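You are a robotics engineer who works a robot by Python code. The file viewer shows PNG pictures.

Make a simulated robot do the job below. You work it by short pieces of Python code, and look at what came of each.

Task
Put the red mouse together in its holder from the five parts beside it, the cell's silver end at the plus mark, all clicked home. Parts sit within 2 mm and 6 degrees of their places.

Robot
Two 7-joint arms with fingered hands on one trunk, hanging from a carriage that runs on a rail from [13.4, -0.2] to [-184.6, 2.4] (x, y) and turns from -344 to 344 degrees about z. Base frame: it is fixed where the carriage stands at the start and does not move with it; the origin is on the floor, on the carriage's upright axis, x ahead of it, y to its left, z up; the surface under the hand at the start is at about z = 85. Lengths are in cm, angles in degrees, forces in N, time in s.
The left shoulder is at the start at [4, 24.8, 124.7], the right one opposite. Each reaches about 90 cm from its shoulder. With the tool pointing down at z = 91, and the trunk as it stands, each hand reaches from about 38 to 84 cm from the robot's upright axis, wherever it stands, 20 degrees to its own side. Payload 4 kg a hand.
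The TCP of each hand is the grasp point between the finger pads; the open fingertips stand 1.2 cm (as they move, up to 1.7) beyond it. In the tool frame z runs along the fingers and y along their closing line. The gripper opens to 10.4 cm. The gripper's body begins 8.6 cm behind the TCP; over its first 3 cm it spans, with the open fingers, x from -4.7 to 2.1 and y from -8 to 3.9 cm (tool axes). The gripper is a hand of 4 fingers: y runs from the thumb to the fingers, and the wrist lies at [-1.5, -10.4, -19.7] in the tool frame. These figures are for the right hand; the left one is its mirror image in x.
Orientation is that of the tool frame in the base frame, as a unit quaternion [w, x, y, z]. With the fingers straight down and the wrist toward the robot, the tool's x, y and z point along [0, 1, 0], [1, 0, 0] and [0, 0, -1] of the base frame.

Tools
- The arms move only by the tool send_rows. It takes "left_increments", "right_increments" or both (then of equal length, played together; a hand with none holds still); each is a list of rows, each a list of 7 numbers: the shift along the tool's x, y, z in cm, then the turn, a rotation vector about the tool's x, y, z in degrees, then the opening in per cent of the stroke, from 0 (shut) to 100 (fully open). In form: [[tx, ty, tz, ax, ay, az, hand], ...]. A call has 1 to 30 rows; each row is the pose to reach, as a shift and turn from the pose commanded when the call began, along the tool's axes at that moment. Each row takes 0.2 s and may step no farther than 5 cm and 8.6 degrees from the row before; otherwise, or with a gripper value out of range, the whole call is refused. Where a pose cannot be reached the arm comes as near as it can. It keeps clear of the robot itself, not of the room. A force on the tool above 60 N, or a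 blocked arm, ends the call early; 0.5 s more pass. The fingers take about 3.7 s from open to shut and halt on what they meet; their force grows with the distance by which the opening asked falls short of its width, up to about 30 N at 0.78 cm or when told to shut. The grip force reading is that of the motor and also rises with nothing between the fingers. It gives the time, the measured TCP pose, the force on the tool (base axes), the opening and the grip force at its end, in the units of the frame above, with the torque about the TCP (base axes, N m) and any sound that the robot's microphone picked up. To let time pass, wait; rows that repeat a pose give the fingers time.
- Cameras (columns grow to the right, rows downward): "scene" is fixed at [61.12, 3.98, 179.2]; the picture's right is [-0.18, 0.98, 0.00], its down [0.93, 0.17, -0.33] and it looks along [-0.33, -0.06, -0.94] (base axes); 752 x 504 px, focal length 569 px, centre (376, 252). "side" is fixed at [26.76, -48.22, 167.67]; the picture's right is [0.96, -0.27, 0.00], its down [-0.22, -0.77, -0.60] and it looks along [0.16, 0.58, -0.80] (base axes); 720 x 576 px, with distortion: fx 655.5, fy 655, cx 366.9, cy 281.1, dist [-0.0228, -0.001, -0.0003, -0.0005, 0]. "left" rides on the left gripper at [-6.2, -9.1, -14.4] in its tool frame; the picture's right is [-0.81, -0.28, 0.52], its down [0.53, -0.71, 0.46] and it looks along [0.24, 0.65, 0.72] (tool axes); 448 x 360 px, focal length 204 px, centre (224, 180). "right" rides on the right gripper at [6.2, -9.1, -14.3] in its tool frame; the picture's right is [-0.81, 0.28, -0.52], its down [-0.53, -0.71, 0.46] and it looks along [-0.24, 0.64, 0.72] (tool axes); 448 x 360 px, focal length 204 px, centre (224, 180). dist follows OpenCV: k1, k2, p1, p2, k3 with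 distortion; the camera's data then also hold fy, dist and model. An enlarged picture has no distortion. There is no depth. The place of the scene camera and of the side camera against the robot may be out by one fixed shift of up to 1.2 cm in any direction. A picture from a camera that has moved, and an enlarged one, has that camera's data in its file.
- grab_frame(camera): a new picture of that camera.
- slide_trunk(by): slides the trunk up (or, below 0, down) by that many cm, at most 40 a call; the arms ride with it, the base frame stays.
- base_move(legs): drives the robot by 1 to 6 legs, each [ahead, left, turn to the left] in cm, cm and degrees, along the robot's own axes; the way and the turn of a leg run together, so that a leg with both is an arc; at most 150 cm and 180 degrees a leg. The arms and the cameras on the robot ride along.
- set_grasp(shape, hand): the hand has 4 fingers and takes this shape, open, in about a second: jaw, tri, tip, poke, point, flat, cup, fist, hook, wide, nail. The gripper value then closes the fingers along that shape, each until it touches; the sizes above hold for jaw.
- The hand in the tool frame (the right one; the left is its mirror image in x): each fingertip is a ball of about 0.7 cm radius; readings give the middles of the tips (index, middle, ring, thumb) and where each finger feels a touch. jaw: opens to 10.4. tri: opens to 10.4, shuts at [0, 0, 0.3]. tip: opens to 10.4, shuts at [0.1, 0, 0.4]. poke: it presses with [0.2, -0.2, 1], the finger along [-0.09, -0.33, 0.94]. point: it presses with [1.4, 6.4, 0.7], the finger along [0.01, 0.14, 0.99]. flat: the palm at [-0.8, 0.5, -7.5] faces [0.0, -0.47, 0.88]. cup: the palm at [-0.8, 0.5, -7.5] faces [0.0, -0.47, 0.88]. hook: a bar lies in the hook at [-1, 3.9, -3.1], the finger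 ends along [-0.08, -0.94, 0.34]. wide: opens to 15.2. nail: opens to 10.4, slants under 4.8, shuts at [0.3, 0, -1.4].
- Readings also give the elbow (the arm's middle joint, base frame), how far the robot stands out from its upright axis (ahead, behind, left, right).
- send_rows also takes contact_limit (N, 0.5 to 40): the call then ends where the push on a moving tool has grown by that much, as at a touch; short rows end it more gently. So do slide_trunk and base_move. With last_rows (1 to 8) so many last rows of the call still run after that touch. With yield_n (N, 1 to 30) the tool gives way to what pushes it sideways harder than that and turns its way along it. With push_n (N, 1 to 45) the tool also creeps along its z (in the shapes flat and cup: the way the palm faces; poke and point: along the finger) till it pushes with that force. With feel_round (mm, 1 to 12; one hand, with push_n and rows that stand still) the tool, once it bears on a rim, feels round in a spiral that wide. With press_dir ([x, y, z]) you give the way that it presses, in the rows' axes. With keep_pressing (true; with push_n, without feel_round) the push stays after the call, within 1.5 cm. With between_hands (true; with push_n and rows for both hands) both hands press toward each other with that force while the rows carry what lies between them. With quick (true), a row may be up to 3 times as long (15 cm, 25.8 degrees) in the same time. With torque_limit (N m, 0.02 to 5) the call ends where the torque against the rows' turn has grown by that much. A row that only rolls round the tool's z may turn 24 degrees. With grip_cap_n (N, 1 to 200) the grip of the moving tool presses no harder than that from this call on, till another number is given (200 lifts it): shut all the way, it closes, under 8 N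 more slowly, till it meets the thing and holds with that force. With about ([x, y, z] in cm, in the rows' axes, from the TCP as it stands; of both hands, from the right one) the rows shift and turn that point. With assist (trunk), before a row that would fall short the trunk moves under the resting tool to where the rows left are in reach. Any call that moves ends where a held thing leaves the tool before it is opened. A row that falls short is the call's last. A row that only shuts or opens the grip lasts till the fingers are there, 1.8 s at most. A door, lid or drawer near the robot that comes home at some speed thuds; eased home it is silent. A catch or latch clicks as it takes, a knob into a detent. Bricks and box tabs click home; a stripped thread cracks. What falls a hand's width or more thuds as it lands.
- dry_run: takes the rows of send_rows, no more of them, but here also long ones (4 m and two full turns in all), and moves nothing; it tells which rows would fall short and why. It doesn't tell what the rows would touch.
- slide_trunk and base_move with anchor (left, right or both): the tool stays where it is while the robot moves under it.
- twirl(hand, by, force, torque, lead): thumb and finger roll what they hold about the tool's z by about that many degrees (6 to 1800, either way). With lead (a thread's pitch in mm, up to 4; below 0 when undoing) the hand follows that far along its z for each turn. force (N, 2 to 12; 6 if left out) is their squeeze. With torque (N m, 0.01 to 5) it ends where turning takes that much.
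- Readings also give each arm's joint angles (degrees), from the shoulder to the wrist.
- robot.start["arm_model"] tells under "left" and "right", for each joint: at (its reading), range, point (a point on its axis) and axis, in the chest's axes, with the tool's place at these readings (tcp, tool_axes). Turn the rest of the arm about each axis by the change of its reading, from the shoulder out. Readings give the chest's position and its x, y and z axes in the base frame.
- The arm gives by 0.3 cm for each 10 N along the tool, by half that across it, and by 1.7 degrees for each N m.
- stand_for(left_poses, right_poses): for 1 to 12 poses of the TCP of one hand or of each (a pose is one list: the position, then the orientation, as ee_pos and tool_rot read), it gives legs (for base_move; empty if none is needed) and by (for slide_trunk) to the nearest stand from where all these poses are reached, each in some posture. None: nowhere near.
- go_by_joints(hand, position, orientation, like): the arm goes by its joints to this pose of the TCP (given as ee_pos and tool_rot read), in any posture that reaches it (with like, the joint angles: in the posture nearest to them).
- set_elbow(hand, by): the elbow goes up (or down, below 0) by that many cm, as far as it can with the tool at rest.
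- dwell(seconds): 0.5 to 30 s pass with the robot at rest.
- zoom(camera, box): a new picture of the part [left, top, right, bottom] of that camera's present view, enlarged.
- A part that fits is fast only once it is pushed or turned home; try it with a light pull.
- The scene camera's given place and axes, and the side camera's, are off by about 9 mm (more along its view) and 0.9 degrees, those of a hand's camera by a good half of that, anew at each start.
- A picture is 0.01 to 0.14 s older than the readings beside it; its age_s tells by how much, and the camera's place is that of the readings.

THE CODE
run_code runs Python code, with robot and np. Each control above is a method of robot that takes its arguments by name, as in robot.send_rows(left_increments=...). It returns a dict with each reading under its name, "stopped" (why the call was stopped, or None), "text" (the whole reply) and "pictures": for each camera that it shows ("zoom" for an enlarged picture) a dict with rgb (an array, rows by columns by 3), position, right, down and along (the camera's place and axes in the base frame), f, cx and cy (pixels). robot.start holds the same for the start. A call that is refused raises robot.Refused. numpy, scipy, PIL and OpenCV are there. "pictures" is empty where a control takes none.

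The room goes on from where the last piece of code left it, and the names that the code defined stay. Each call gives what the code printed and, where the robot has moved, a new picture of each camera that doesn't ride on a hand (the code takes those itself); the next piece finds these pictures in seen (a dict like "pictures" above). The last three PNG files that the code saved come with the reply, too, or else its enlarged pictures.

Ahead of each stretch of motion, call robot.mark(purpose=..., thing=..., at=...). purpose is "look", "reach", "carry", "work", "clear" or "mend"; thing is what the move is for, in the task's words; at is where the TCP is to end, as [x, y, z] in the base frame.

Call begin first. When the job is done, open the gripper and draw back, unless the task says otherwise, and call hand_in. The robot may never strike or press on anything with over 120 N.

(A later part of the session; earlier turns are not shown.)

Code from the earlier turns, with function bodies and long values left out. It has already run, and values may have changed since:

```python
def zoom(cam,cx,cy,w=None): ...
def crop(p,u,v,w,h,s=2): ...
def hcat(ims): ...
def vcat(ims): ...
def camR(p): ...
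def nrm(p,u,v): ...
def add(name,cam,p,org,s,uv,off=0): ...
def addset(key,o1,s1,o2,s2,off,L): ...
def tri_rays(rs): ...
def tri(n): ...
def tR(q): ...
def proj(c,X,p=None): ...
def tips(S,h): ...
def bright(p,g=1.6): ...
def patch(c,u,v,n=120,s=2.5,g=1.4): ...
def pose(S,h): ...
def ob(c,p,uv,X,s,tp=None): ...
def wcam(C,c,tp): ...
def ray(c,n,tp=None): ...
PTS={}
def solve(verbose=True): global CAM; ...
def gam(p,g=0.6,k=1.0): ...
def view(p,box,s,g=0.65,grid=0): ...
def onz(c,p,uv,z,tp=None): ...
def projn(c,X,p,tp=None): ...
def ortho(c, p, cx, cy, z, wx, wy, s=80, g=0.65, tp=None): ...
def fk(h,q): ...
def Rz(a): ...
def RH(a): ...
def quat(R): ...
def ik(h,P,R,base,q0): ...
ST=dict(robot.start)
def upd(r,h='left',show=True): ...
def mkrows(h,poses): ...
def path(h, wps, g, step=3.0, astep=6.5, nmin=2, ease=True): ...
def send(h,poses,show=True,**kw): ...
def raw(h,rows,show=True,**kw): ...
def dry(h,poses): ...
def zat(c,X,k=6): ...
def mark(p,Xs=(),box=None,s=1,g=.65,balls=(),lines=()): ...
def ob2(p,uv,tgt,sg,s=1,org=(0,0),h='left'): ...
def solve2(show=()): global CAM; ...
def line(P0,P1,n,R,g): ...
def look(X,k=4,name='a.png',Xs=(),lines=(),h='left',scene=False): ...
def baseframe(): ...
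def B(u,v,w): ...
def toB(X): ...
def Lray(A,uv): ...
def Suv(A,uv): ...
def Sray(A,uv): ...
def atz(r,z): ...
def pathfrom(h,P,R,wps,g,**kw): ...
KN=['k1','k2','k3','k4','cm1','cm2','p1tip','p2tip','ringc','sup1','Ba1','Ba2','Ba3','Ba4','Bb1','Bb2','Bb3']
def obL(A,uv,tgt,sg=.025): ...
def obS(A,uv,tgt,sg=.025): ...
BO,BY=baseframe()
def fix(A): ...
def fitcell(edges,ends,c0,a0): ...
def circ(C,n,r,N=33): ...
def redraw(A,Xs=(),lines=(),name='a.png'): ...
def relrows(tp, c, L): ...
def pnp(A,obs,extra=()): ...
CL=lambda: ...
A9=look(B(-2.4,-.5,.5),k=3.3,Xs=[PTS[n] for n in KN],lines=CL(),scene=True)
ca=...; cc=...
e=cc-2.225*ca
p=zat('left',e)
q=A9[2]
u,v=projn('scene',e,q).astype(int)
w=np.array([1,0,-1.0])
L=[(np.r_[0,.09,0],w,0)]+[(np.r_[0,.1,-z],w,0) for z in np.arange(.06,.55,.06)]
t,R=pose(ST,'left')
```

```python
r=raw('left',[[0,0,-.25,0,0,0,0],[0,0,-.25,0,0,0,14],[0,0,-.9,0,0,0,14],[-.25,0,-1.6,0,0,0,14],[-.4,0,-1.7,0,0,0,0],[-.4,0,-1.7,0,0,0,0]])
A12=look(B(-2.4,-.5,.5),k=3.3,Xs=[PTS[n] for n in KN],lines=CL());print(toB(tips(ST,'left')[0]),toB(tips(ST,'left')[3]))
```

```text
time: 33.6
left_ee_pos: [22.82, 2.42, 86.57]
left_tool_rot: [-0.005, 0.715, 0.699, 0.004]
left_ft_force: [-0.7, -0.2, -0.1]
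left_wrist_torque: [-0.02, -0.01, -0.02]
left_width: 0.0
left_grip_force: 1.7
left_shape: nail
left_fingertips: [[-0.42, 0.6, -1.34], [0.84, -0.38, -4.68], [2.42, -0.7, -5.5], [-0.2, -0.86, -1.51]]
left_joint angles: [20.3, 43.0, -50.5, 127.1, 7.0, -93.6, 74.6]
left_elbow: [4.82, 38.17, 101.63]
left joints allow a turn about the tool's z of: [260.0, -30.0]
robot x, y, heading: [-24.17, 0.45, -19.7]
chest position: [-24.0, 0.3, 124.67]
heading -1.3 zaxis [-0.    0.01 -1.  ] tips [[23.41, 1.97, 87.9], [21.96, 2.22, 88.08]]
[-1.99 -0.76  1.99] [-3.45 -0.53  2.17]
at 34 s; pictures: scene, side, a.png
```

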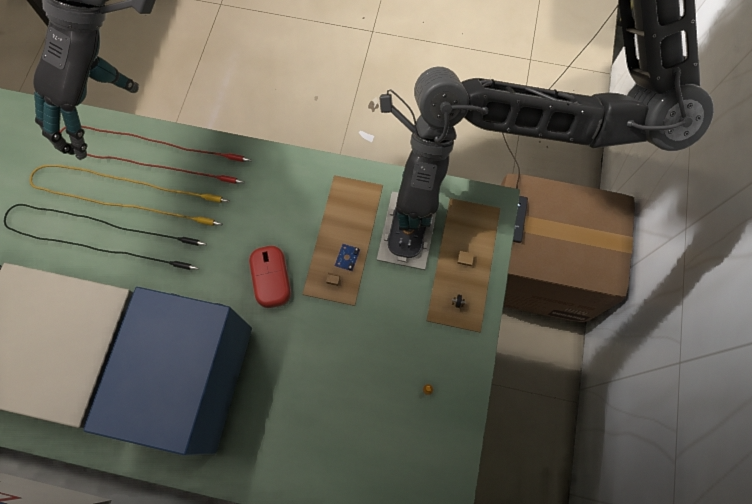

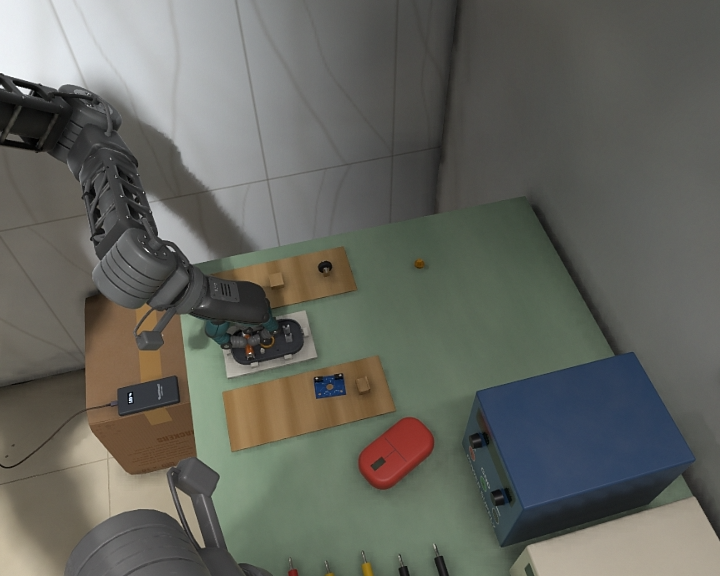

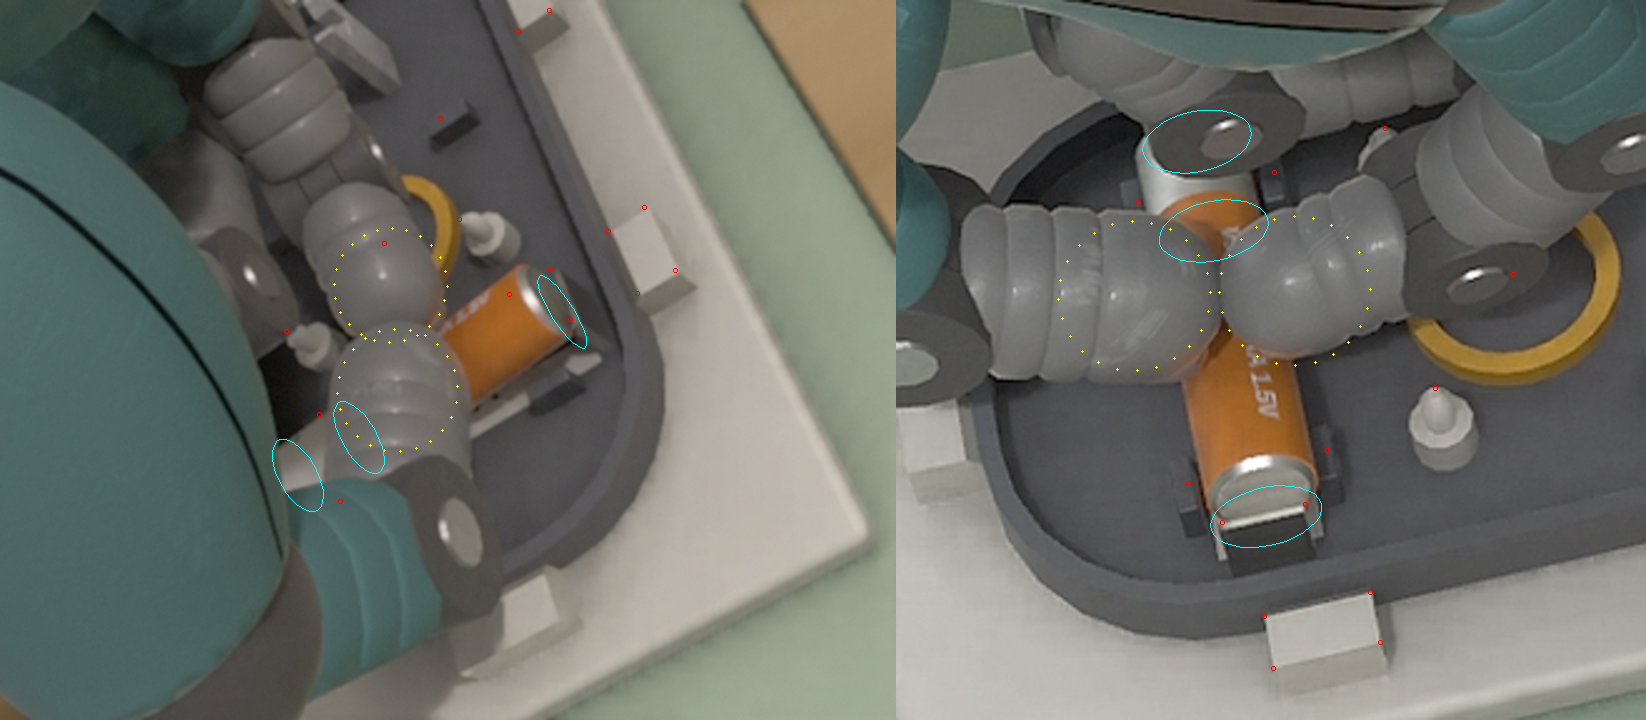

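```python
r=raw('left',[[0,0,0,0,0,0,0]]*7,push_n=13,grip_cap_n=20)
A13=look(B(-2.4,-.5,.5),k=3.3,Xs=[PTS[n] for n in KN],lines=CL());print(toB(tips(ST,'left')[0]),toB(tips(ST,'left')[3]))
```

```text
time: 35.6
left_ee_pos: [23.04, 2.16, 85.88]
left_tool_rot: [0.0, 0.716, 0.699, 0.004]
left_ft_force: [-1.1, -1.4, 12.7]
left_mean force: [-0.44, -0.25, 9.41]
left_wrist_torque: [-0.08, 0.0, 0.0]
left_width: 0.0
left_grip_force: 19.7
left_shape: nail
left_fingertips: [[-0.5, 0.34, -1.44], [0.74, -0.23, -5.78], [2.5, -0.48, -6.4], [-0.06, -0.66, -1.68]]
left_joint angles: [19.7, 42.9, -50.7, 126.4, 6.1, -92.1, 74.9]
left_elbow: [4.74, 38.21, 101.58]
left joints allow a turn about the tool's z of: [260.0, -30.0]
robot x, y, heading: [-24.17, 0.45, -19.7]
chest position: [-23.85, 0.25, 124.66]
heard: snap
heading -1.38 zaxis [ 0.01  0.01 -1.  ] tips [[23.36, 1.64, 87.32], [22.37, 2.11, 87.56]]
[-2.04 -1.08  1.41] [-3.04 -0.63  1.64]
at 36 s; pictures: scene, side, a.png
```

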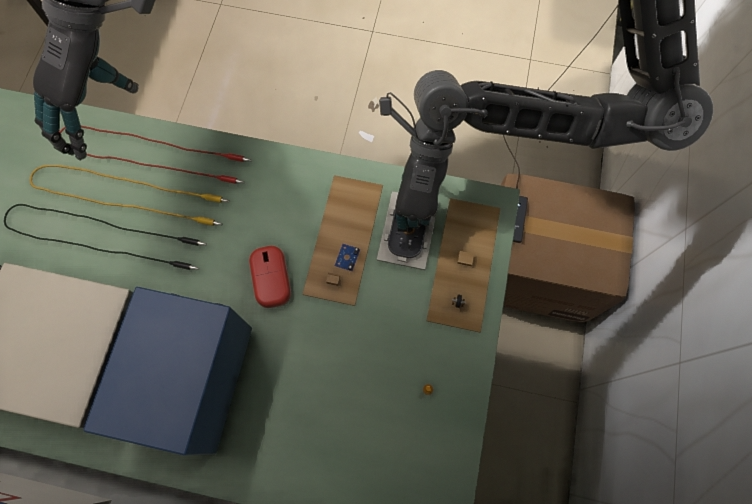

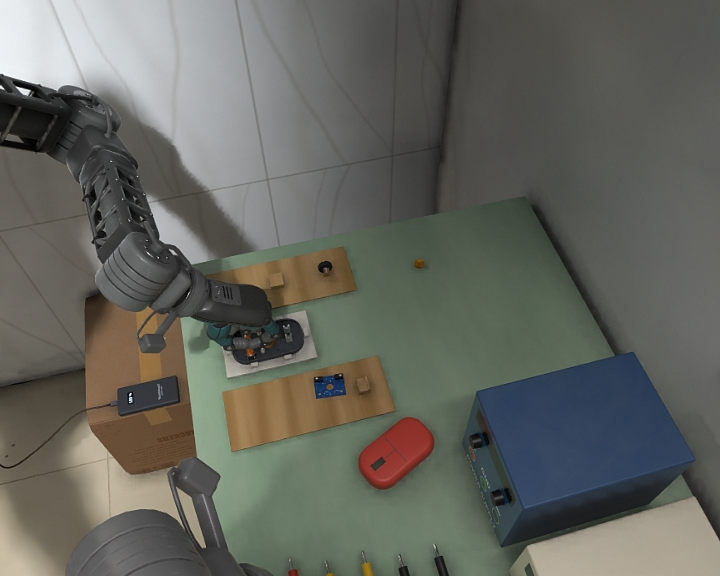

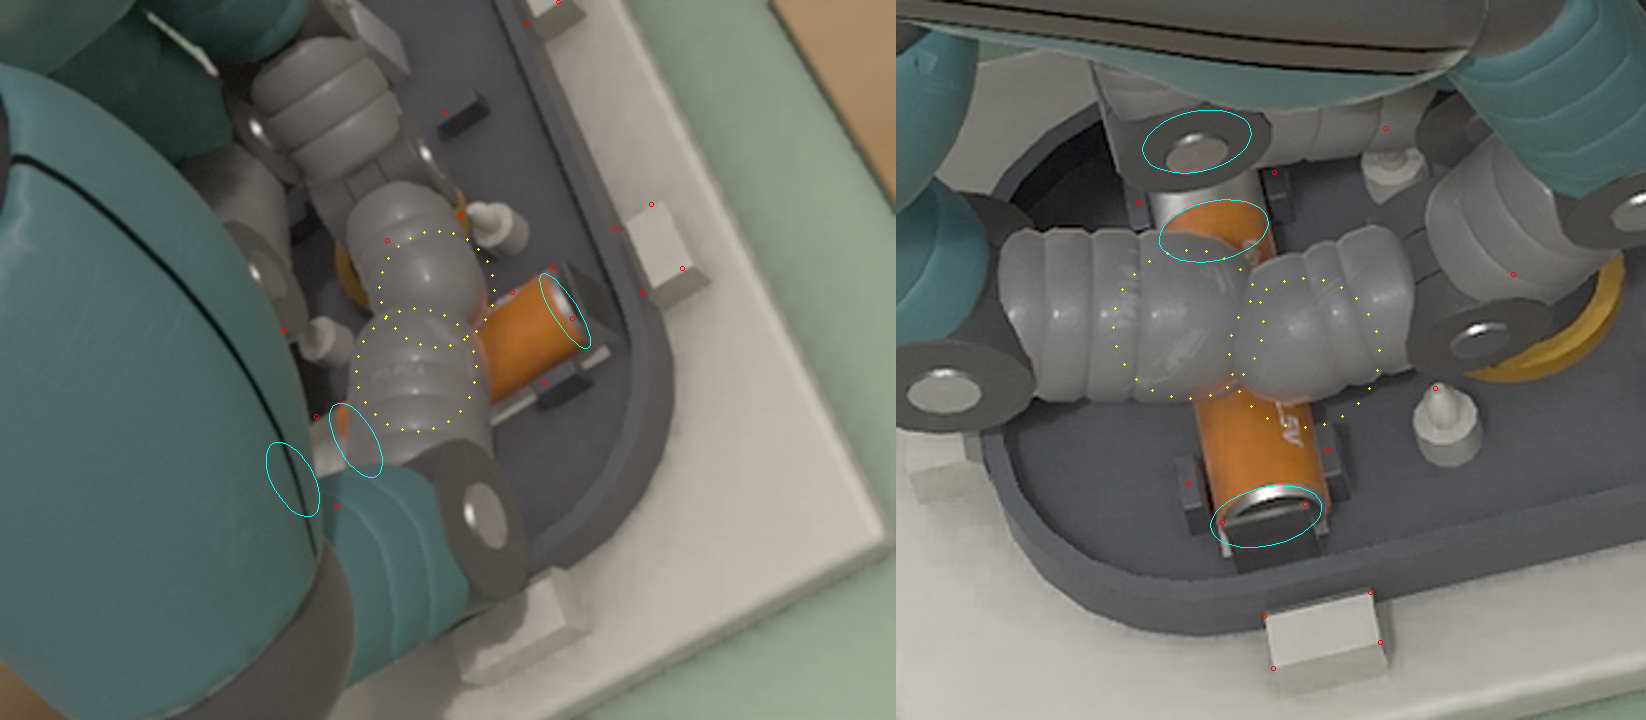

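```python
t,R=pose(ST,'left')
robot.mark(purpose='clear',thing='cell',at=[26.5,3.3,91])
r=send('left',path('left',[(t+[0,0,2.2],R),([26.5,3.3,91],RH(BY))],10,step=1.8),show=False,grip_cap_n=5)
lens=(PTS['ltop']+PTS['lfl'])/2;print(lens)
robot.mark(purpose='reach',thing='lens',at=[float(lens[0]),float(lens[1]),86.3])
r=upd(robot.set_grasp(shape='tip',hand='left'),show=False)
G=np.array([lens[0]+.12,lens[1]+.03,87.2])
r=send('left',path('left',[(G+[-2.5,-.7,2.8],RH(BY)),(G,RH(BY))],18,step=2.0))
A14=look(lens+[0,0,.5],k=4,Xs=[PTS['ltop'],PTS['lfl']],scene=True)
ZB=[zat(c,B(0,0,.5)) for c in ['scene','side']]
vcat([ortho(p['c'],p,BO[0],BO[1],BO[2]+.25,12,7.5,100) for p in ZB]).save('b.png')
```

```text
[51.25 10.6  85.77]
time: 41.9
left_ee_pos: [51.43, 10.58, 87.02]
left_tool_rot: [0.003, 0.713, 0.701, -0.001]
left_ft_force: [-0.3, 0.0, 0.8]
left_wrist_torque: [-0.01, 0.03, 0.01]
left_width: 1.74
left_grip_force: 0.1
left_shape: tip
left_fingertips: [[0.02, 1.57, 0.43], [0.85, -0.38, -4.7], [2.5, -0.73, -5.68], [-0.02, -1.72, 0.34]]
left_joint angles: [41.4, 38.0, -40.0, 77.0, 26.6, -65.8, 44.1]
left_elbow: [12.65, 33.15, 106.16]
left joints allow a turn about the tool's z of: [90.0, -80.0]
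robot x, y, heading: [-24.17, 0.45, -19.7]
chest position: [-24.01, 0.37, 124.81]
heading -0.97 zaxis [ 0.   -0.01 -1.  ] tips [[53.0, 10.57, 86.59], [49.71, 10.59, 86.68]]
at 42 s; pictures: scene, side, a.png, sa.png, b.png
```

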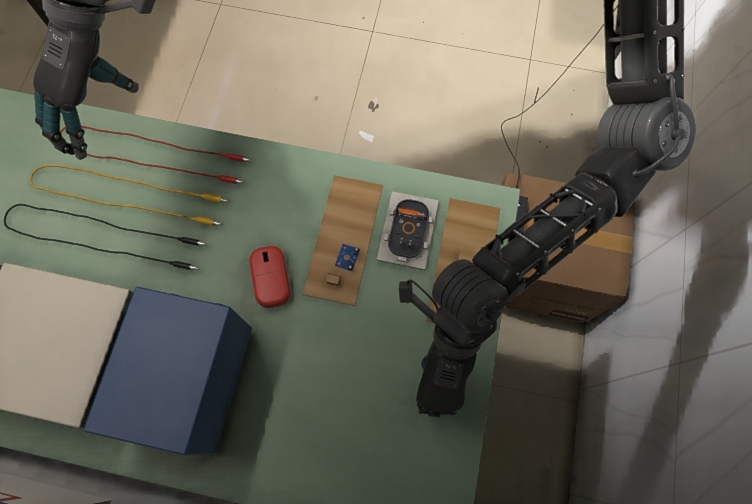

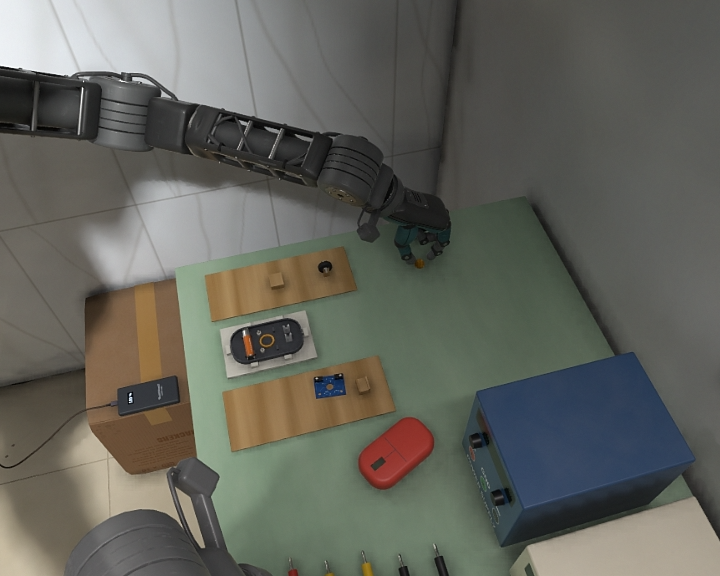

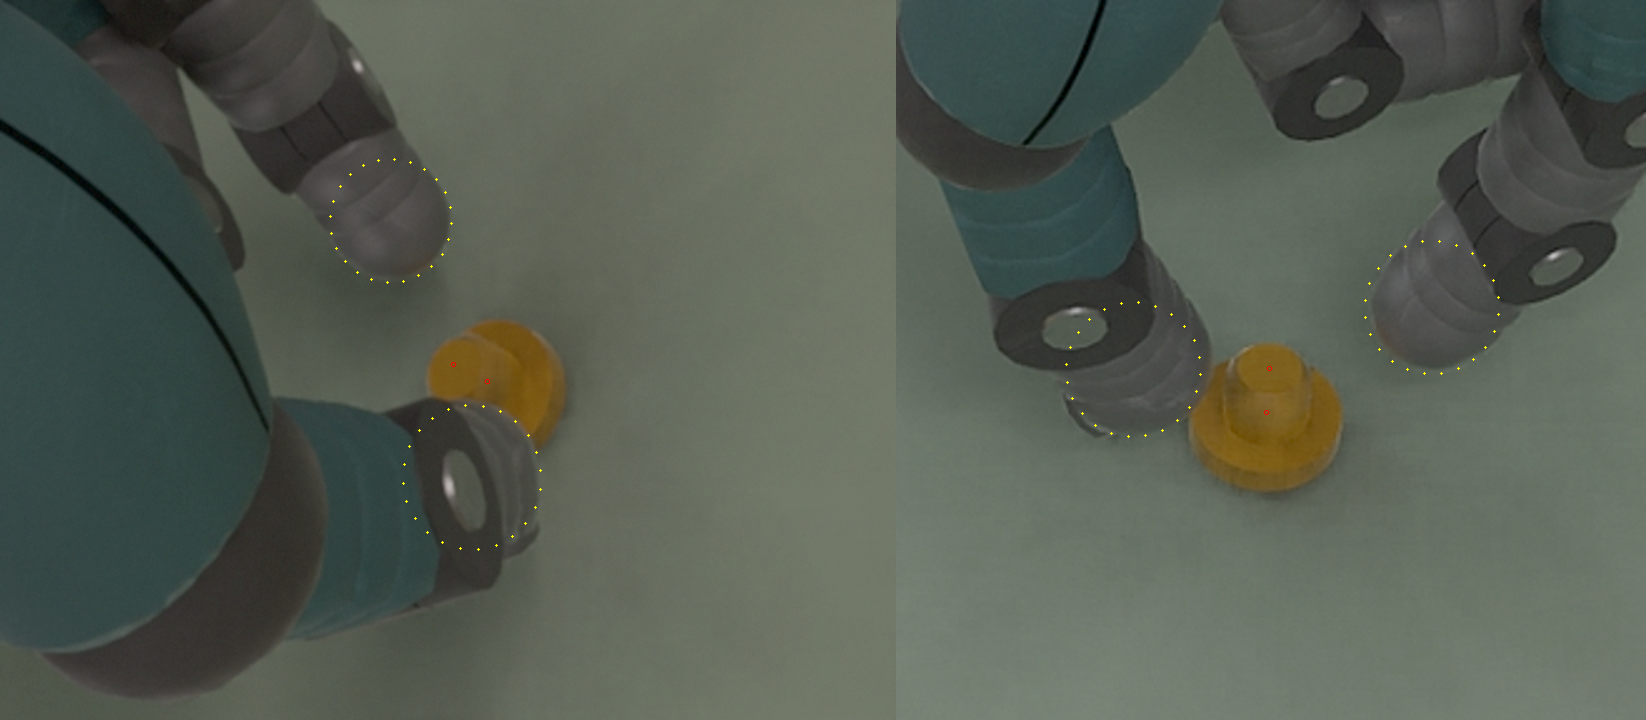

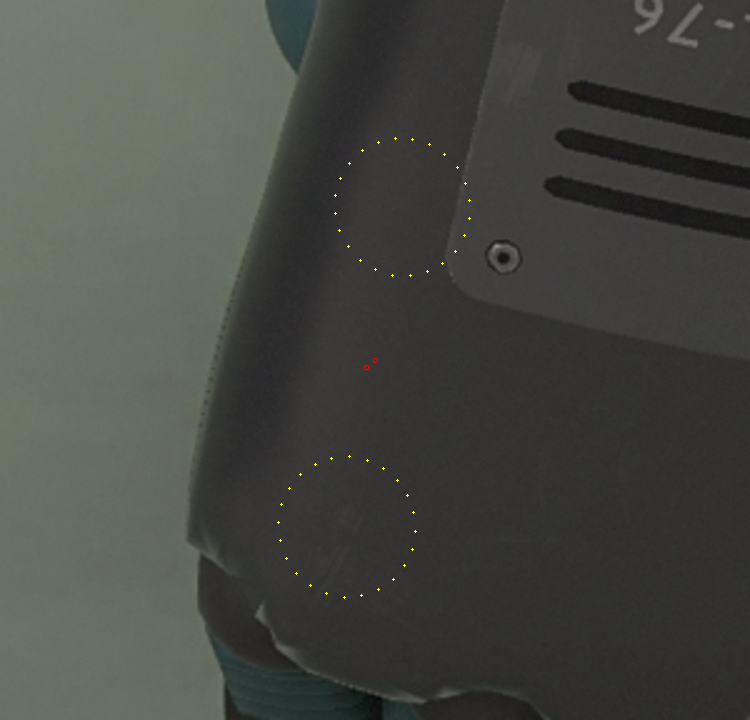

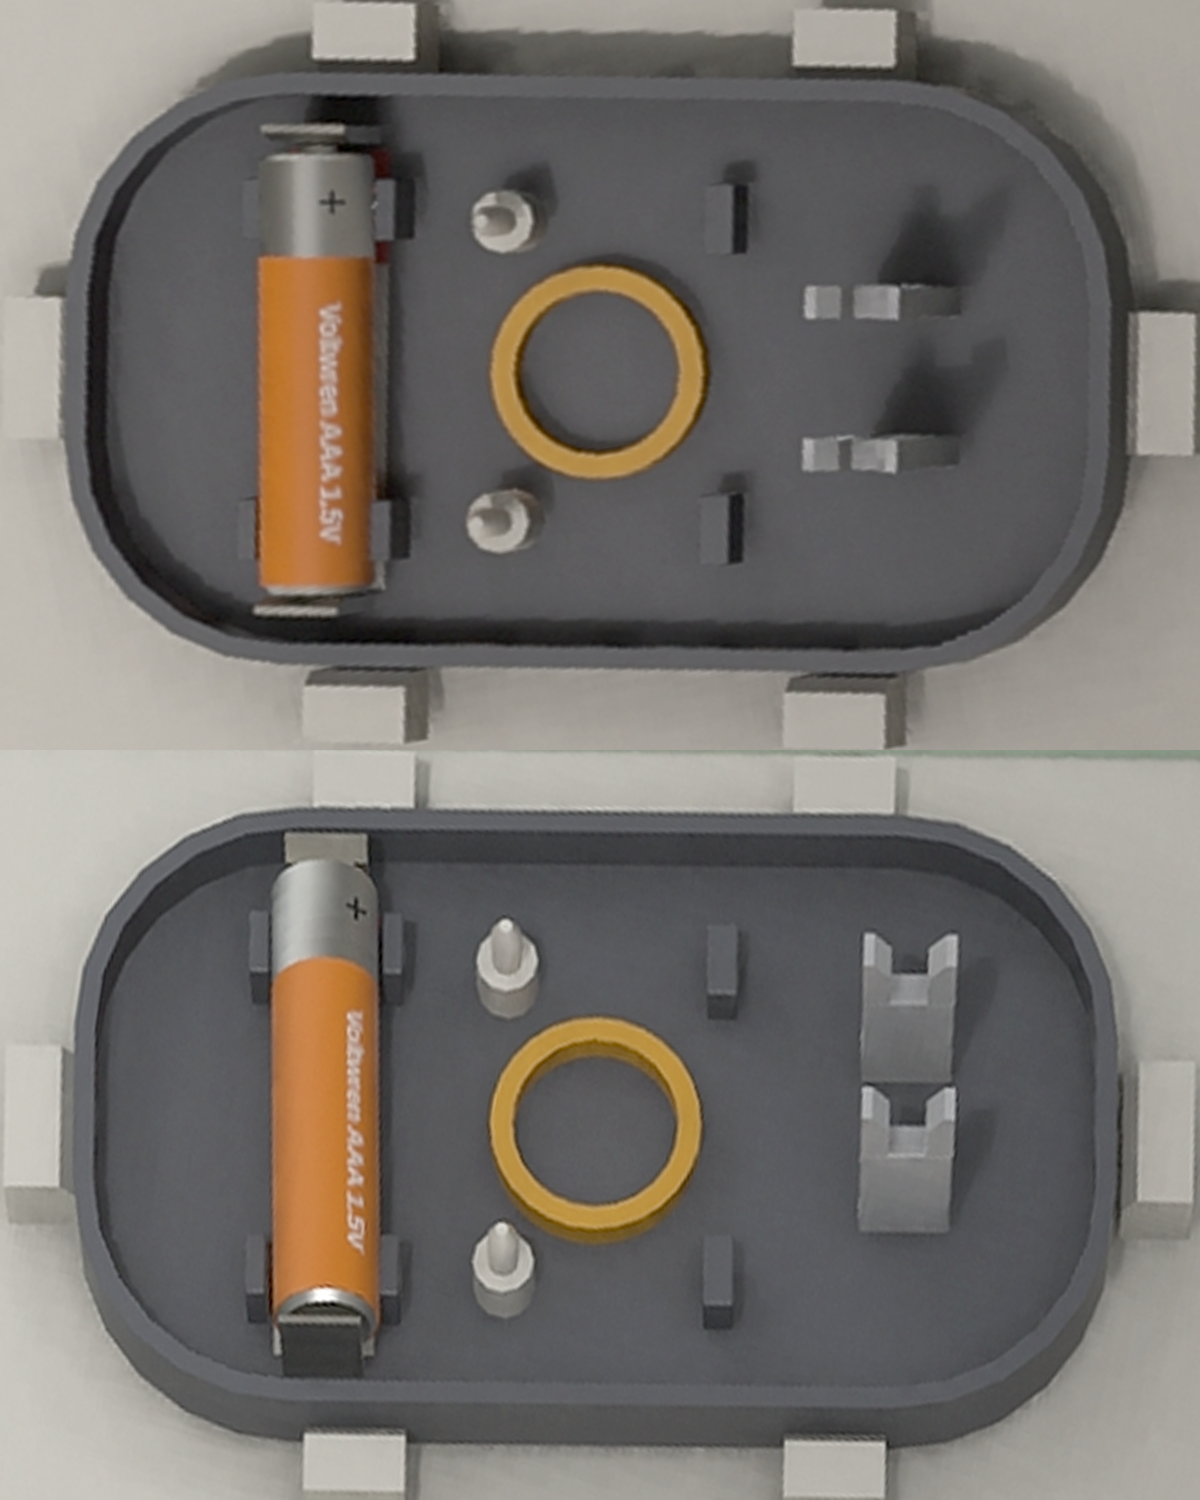

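```python
obL(A14,(455,367),'ltop',.02);obL(A14,(389,216),0,.05);obS(A14,(1436,304),0,.05);obL(A14,(468,476),3,.08);obS(A14,(1138,362),3,.07)
solve2(['ringc','ltop','lfl','HC','axle1','lj','cellm']);BO,BY=baseframe();fix(A14)
t,R=A14[0]['tp'];print('lens top in tool',R.T@(PTS['ltop']-t),R.T@(PTS['lfl']-t))
for a,b in [((389,216),(1436,304)),((468,476),(1138,362))]:
    X,e=tri_rays([Lray(A14,a),Sray(A14,b)]);print(X,e,R.T@(X-t))
print(np.array(ST['left_fingertips'])[[0,3]]@R.T+t)
```

```text
cost 39.05050880270068
l0 [ 0.04 -0.05 -0.   -0.04 -0.12  0.09]
l22.6 [-0.04 -0.08 -0.04  0.01  0.01 -0.09]
l3.2 [-0.04  0.09  0.08  0.13  0.02 -0.02]
l41.9 [ 0.02  0.01  0.02 -0.    0.   -0.  ]
l6.4 [ 0.04 -0.04 -0.02 -0.    0.   -0.  ]
r0 [-0.02  0.07 -0.03 -0.    0.   -0.01]
ringc [25.4   2.69 86.13] [0.06 0.07 0.09]
ltop [51.23 10.62 86.11] [0.05 0.06 0.08]
lfl [51.24 10.59 85.39] [0.05 0.06 0.09]
HC [32.37 -6.62 85.44] [0.06 0.06 0.09]
axle1 [36.52 11.95 86.67] [0.05 0.06 0.09]
lj [ 38.17 -18.53  87.16] [0.06 0.06 0.1 ]
cellm [47.84  2.4  85.48] [0.05 0.06 0.1 ]
lens top in tool [ 0.03 -0.22  0.92] [ 0.   -0.22  1.64]
[53.02 10.54 86.68] 0.009329606382327793 [-0.02  1.57  0.36]
[49.76 10.63 86.7 ] 0.011096469431012616 [ 0.02 -1.7   0.33]
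[[53.03 10.58 86.61]
 [49.74 10.6  86.69]]
at 42 s; pictures: none, as the robot has not moved
```

```python
r=raw('left',[[.03,-.05,.4,0,0,0,18],[.05,-.08,.76,0,0,0,15],[.05,-.08,.76,0,0,0,0]],grip_cap_n=3)
A15=look(lens+[0,0,.5],k=4,Xs=[PTS['ltop'],PTS['lfl']])
```

```text
time: 43.9
left_ee_pos: [51.45, 10.6, 86.45]
left_tool_rot: [0.003, 0.712, 0.702, -0.001]
left_ft_force: [0.8, 0.0, 0.2]
left_wrist_torque: [-0.01, 0.01, 0.01]
left_width: 0.23
left_grip_force: 2.6
left_shape: tip
left_fingertips: [[-0.06, 0.89, 0.48], [0.86, -0.37, -5.1], [2.56, -0.64, -6.08], [-0.05, -1.04, 0.24]]
left_touch: [[-0.13, 0.44, 0.49], -, -, [0.03, -0.48, 0.45]]
left_joint angles: [41.0, 37.7, -40.1, 76.4, 26.1, -65.0, 44.2]
left_elbow: [12.68, 33.23, 105.97]
left joints allow a turn about the tool's z of: [90.0, -80.0]
robot x, y, heading: [-24.17, 0.45, -19.7]
chest position: [-23.99, 0.38, 124.81]
heading -0.81 zaxis [ 0.   -0.01 -1.  ] tips [[52.34, 10.52, 85.97], [50.41, 10.56, 86.21]]
at 44 s; pictures: scene, side, a.png
```

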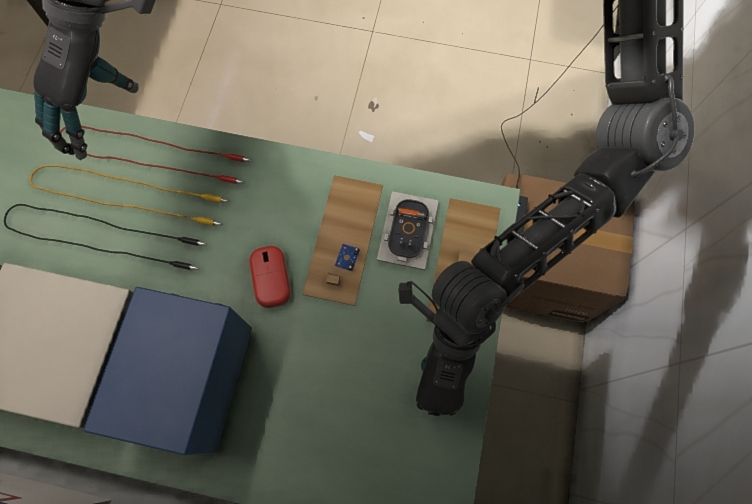

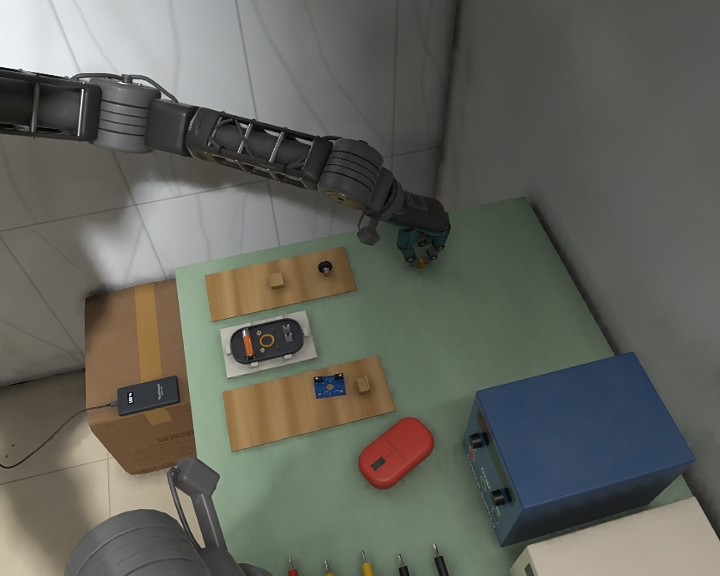

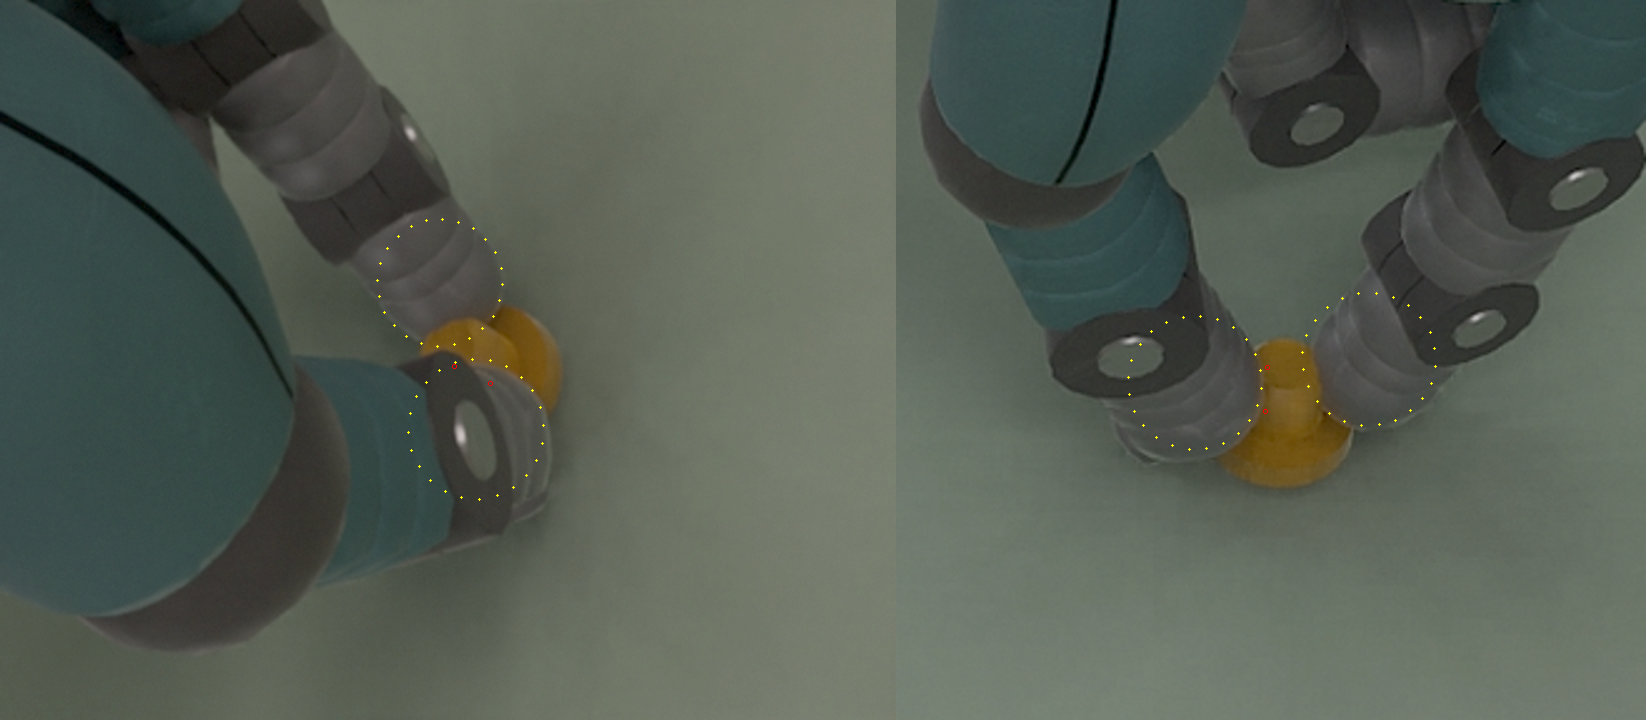

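```python
robot.mark(purpose='carry',thing='lens',at=list(map(float,B(0.1,0,1.35))))
r=raw('left',[[0,0,-.3,0,0,0,0],[0,0,-.9,0,0,0,0]])
A16=look(lens+[0,0,1.2],k=4,Xs=[PTS['ltop'],PTS['lfl']])
```

```text
time: 44.6
left_ee_pos: [51.32, 10.58, 87.15]
left_tool_rot: [0.002, 0.712, 0.702, 0.0]
left_ft_force: [0.0, -0.4, -0.1]
left_wrist_torque: [0.0, 0.01, 0.04]
left_width: 0.18
left_grip_force: 3.0
left_shape: tip
left_fingertips: [[-0.06, 0.89, 0.48], [0.81, -0.36, -5.29], [2.56, -0.64, -6.08], [-0.05, -1.04, 0.24]]
left_touch: [[-0.06, 0.4, 0.45], -, -, [0.02, -0.45, 0.44]]
left_joint angles: [41.3, 38.1, -39.8, 77.5, 26.5, -66.3, 44.2]
left_elbow: [12.5, 33.28, 106.34]
left joints allow a turn about the tool's z of: [90.0, -90.0]
robot x, y, heading: [-24.17, 0.45, -19.7]
chest position: [-24.0, 0.38, 124.81]
heading -0.81 zaxis [ 0. -0. -1.] tips [[52.21, 10.51, 86.67], [50.28, 10.54, 86.91]]
at 45 s; pictures: scene, side, a.png
```

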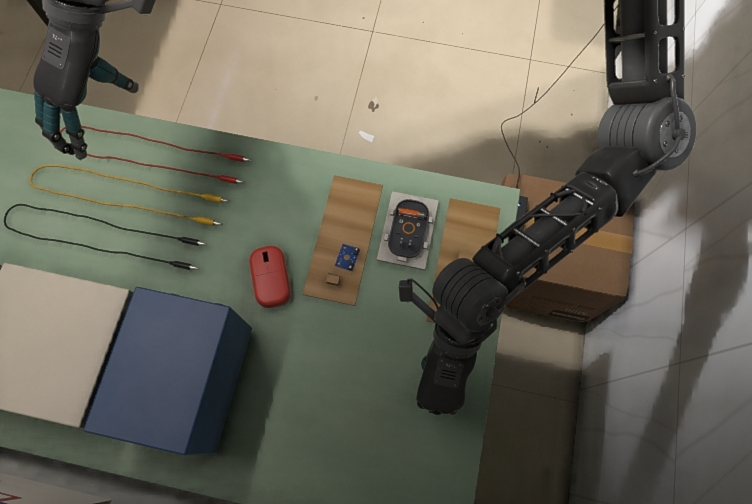

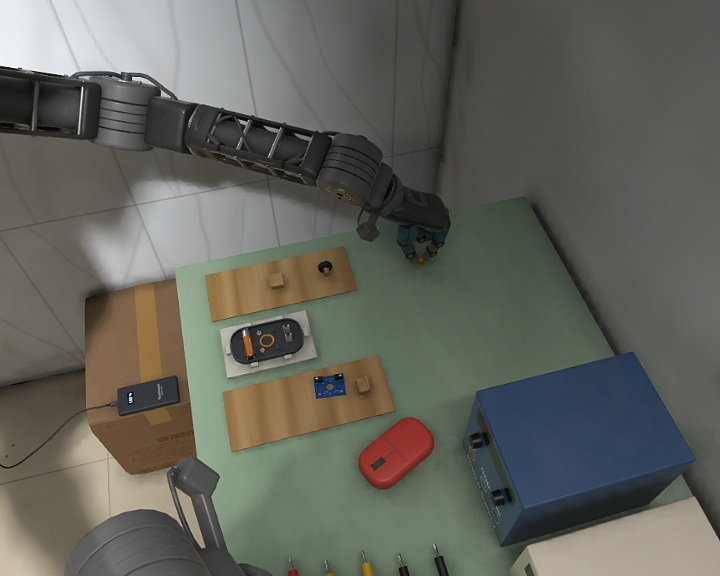

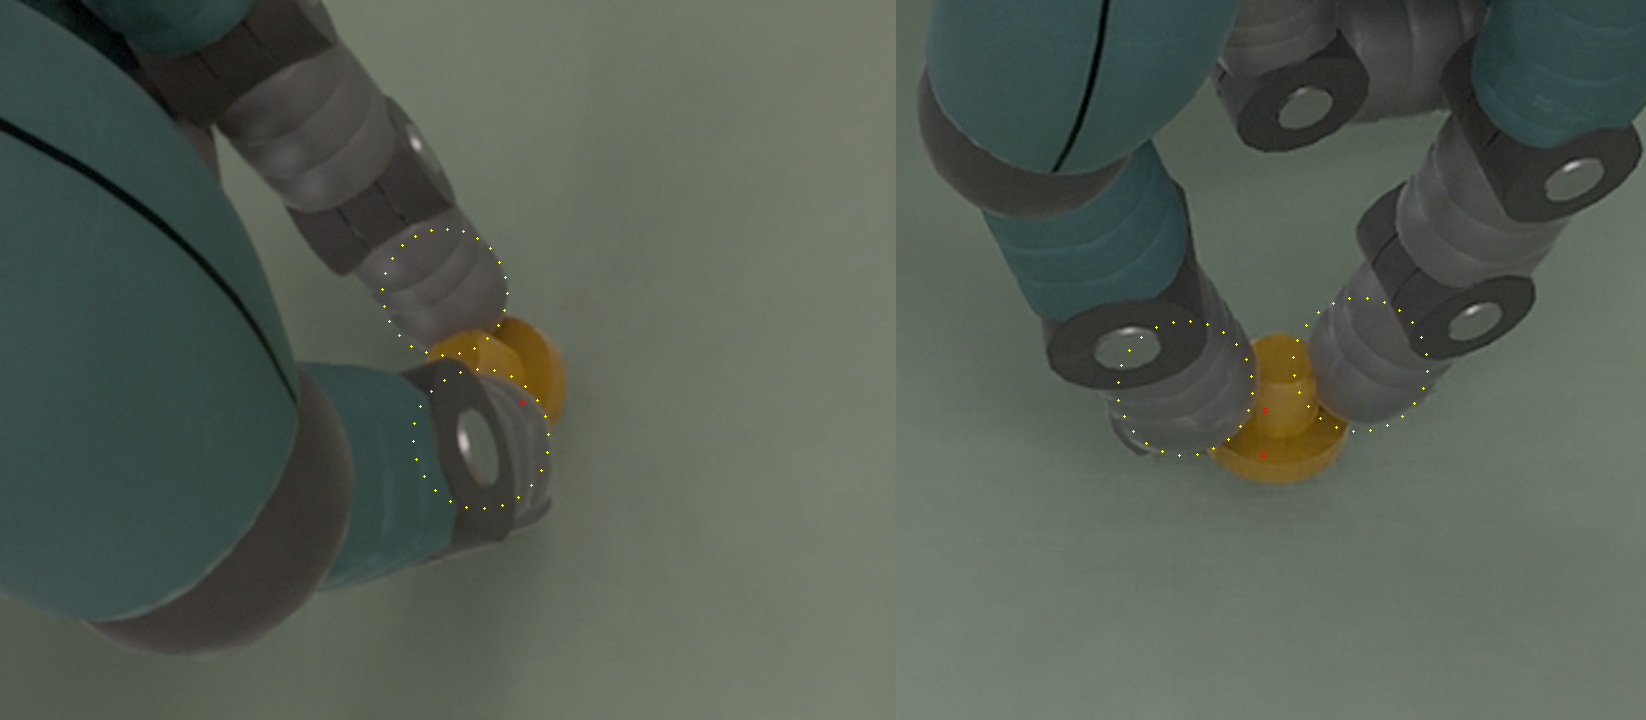

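```python
t,R=pose(ST,'left')
goal=B(0.03,0.02,1.9)
r=send('left',path('left',[(t+[-2,-.6,2],RH(BY)),(goal+[4,.8,2.4],RH(BY)),(goal+[.3,0,1.5],RH(BY)),(goal,RH(BY))],0,step=1.9))
KN=['k1','k2','cm1','cm2','p1tip','p2tip','ringc','sup1','Ba1','Ba2','Ba3','Ba4','Bb1','Bb2','Bb3']
A17=look(B(0,-.5,.8),k=4,Xs=[PTS[n] for n in KN],scene=True)
```

```text
time: 48.6
left_ee_pos: [25.57, 2.74, 87.76]
left_tool_rot: [-0.002, 0.713, 0.701, 0.0]
left_ft_force: [0.2, -0.3, 0.9]
left_wrist_torque: [-0.02, 0.0, 0.01]
left_width: 0.11
left_grip_force: 3.3
left_shape: tip
left_fingertips: [[-0.06, 0.89, 0.48], [0.81, -0.36, -5.29], [2.47, -0.66, -6.13], [-0.12, -1.14, 0.33]]
left_touch: [[-0.1, 0.36, 0.45], -, -, [-0.18, -0.52, 0.54]]
left_joint angles: [22.3, 42.9, -47.4, 124.8, 10.5, -92.6, 72.2]
left_elbow: [6.06, 37.75, 102.21]
left joints allow a turn about the tool's z of: [250.0, -30.0]
robot x, y, heading: [-24.17, 0.45, -19.7]
chest position: [-24.0, 0.38, 124.85]
heading -0.97 zaxis [-0.  0. -1.] tips [[26.46, 2.67, 87.28], [24.43, 2.64, 87.43]]
at 49 s; pictures: scene, side, a.png, sa.png
```

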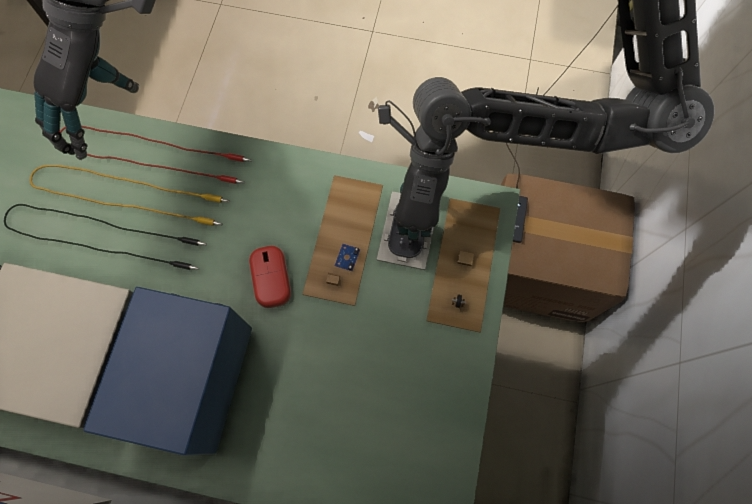

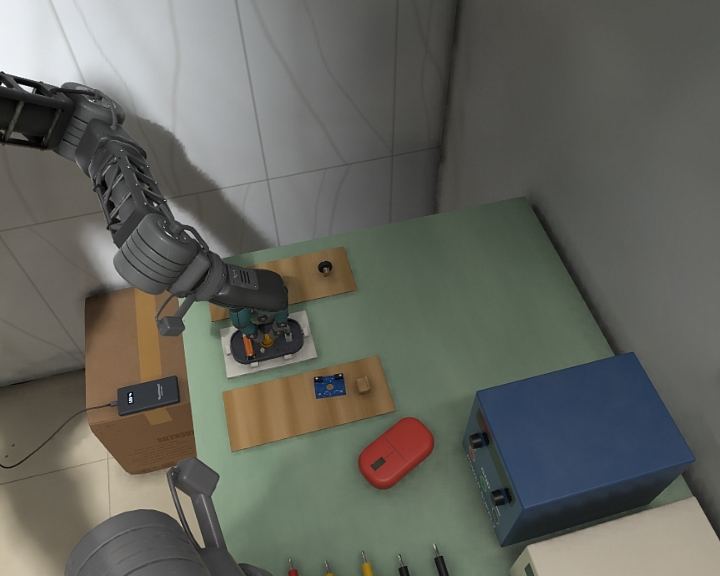

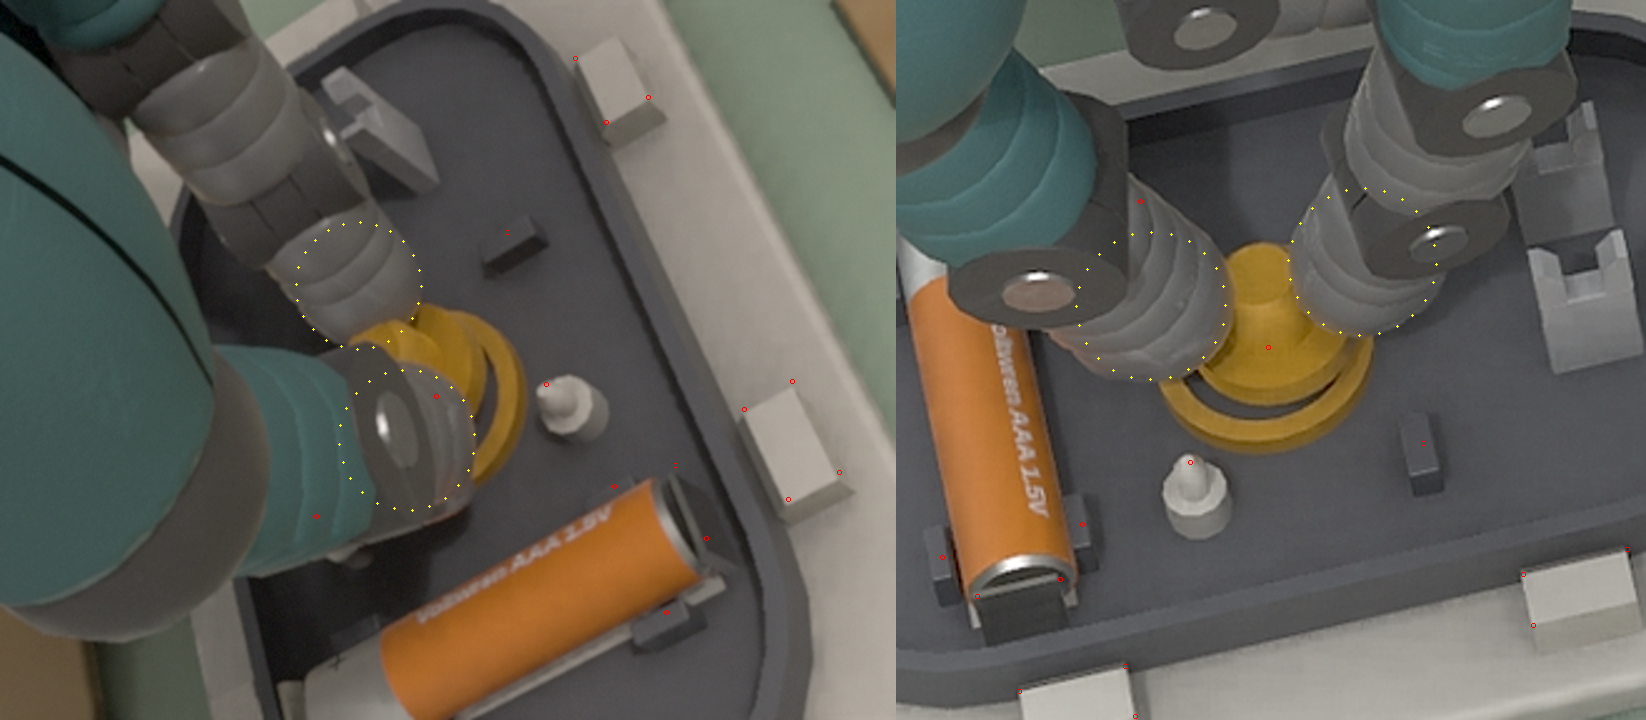

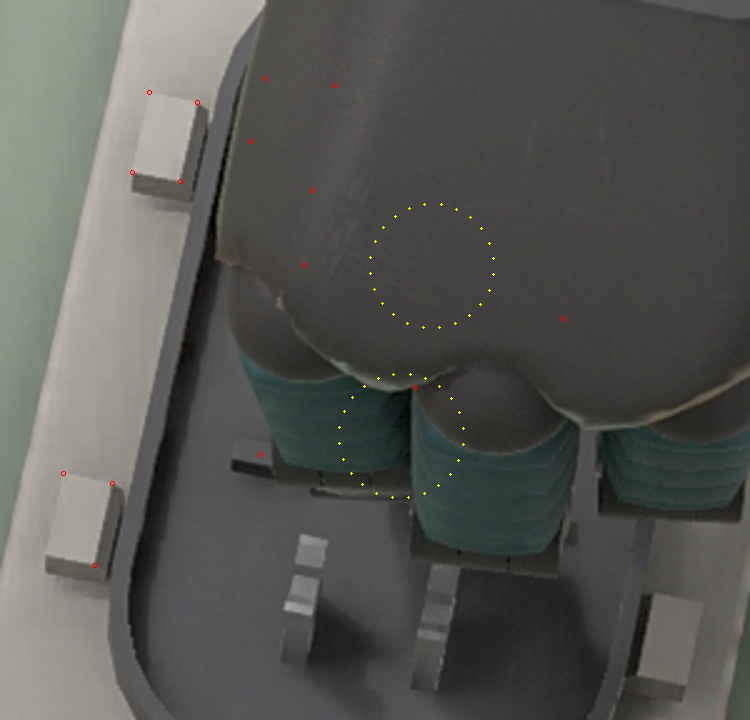

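```python
pnp(A17,dict(Ba1=(834,477),Ba2=(784,503),Ba3=(742,414),Ba4=(789,386),Bb1=(648,102),Bb2=(607,127),Bb3=(577,63)))
pL=zat('left',B(0,0,.8));pL['tp']=A17[0]['tp'];pS=A17[1]
def lenslines(C,n=(0,0,1)):
    n=np.array(n,float);return [circ(C+1.1*n,n,.355),circ(C+.36*n,n,.8),circ(C,n,.78)]
def big(p,X,w,s,lines=(),Xs=()):
    u,v=projn(p['c'],X,p,p['tp']).round().astype(int);p['bb']=(int(u-w/2),int(v-w/2),int(u+w/2),int(v+w/2));p['bs']=s
    return mark(p,Xs,box=p['bb'],s=s,lines=lines,g=.8)
def bray(p,uv,off=0): return ray(p['c'],nrm(p,p['bb'][0]+(uv[0]-off)/p['bs'],p['bb'][1]+uv[1]/p['bs']),p['tp'])
ring=[circ(B(-.03,.01,.25),[0,0,1],r_) for r_ in (.83,1.06)]
hcat([big(pL,B(0,0,.8),200,4,ring),big(pS,B(0,0,.8),100,8,ring)]).save('a.png')
```

```text
pnp [-0.03 -0.06  0.1  -0.01 -0.07  0.16] 0.020771396138816733
at 49 s; pictures: a.png
```

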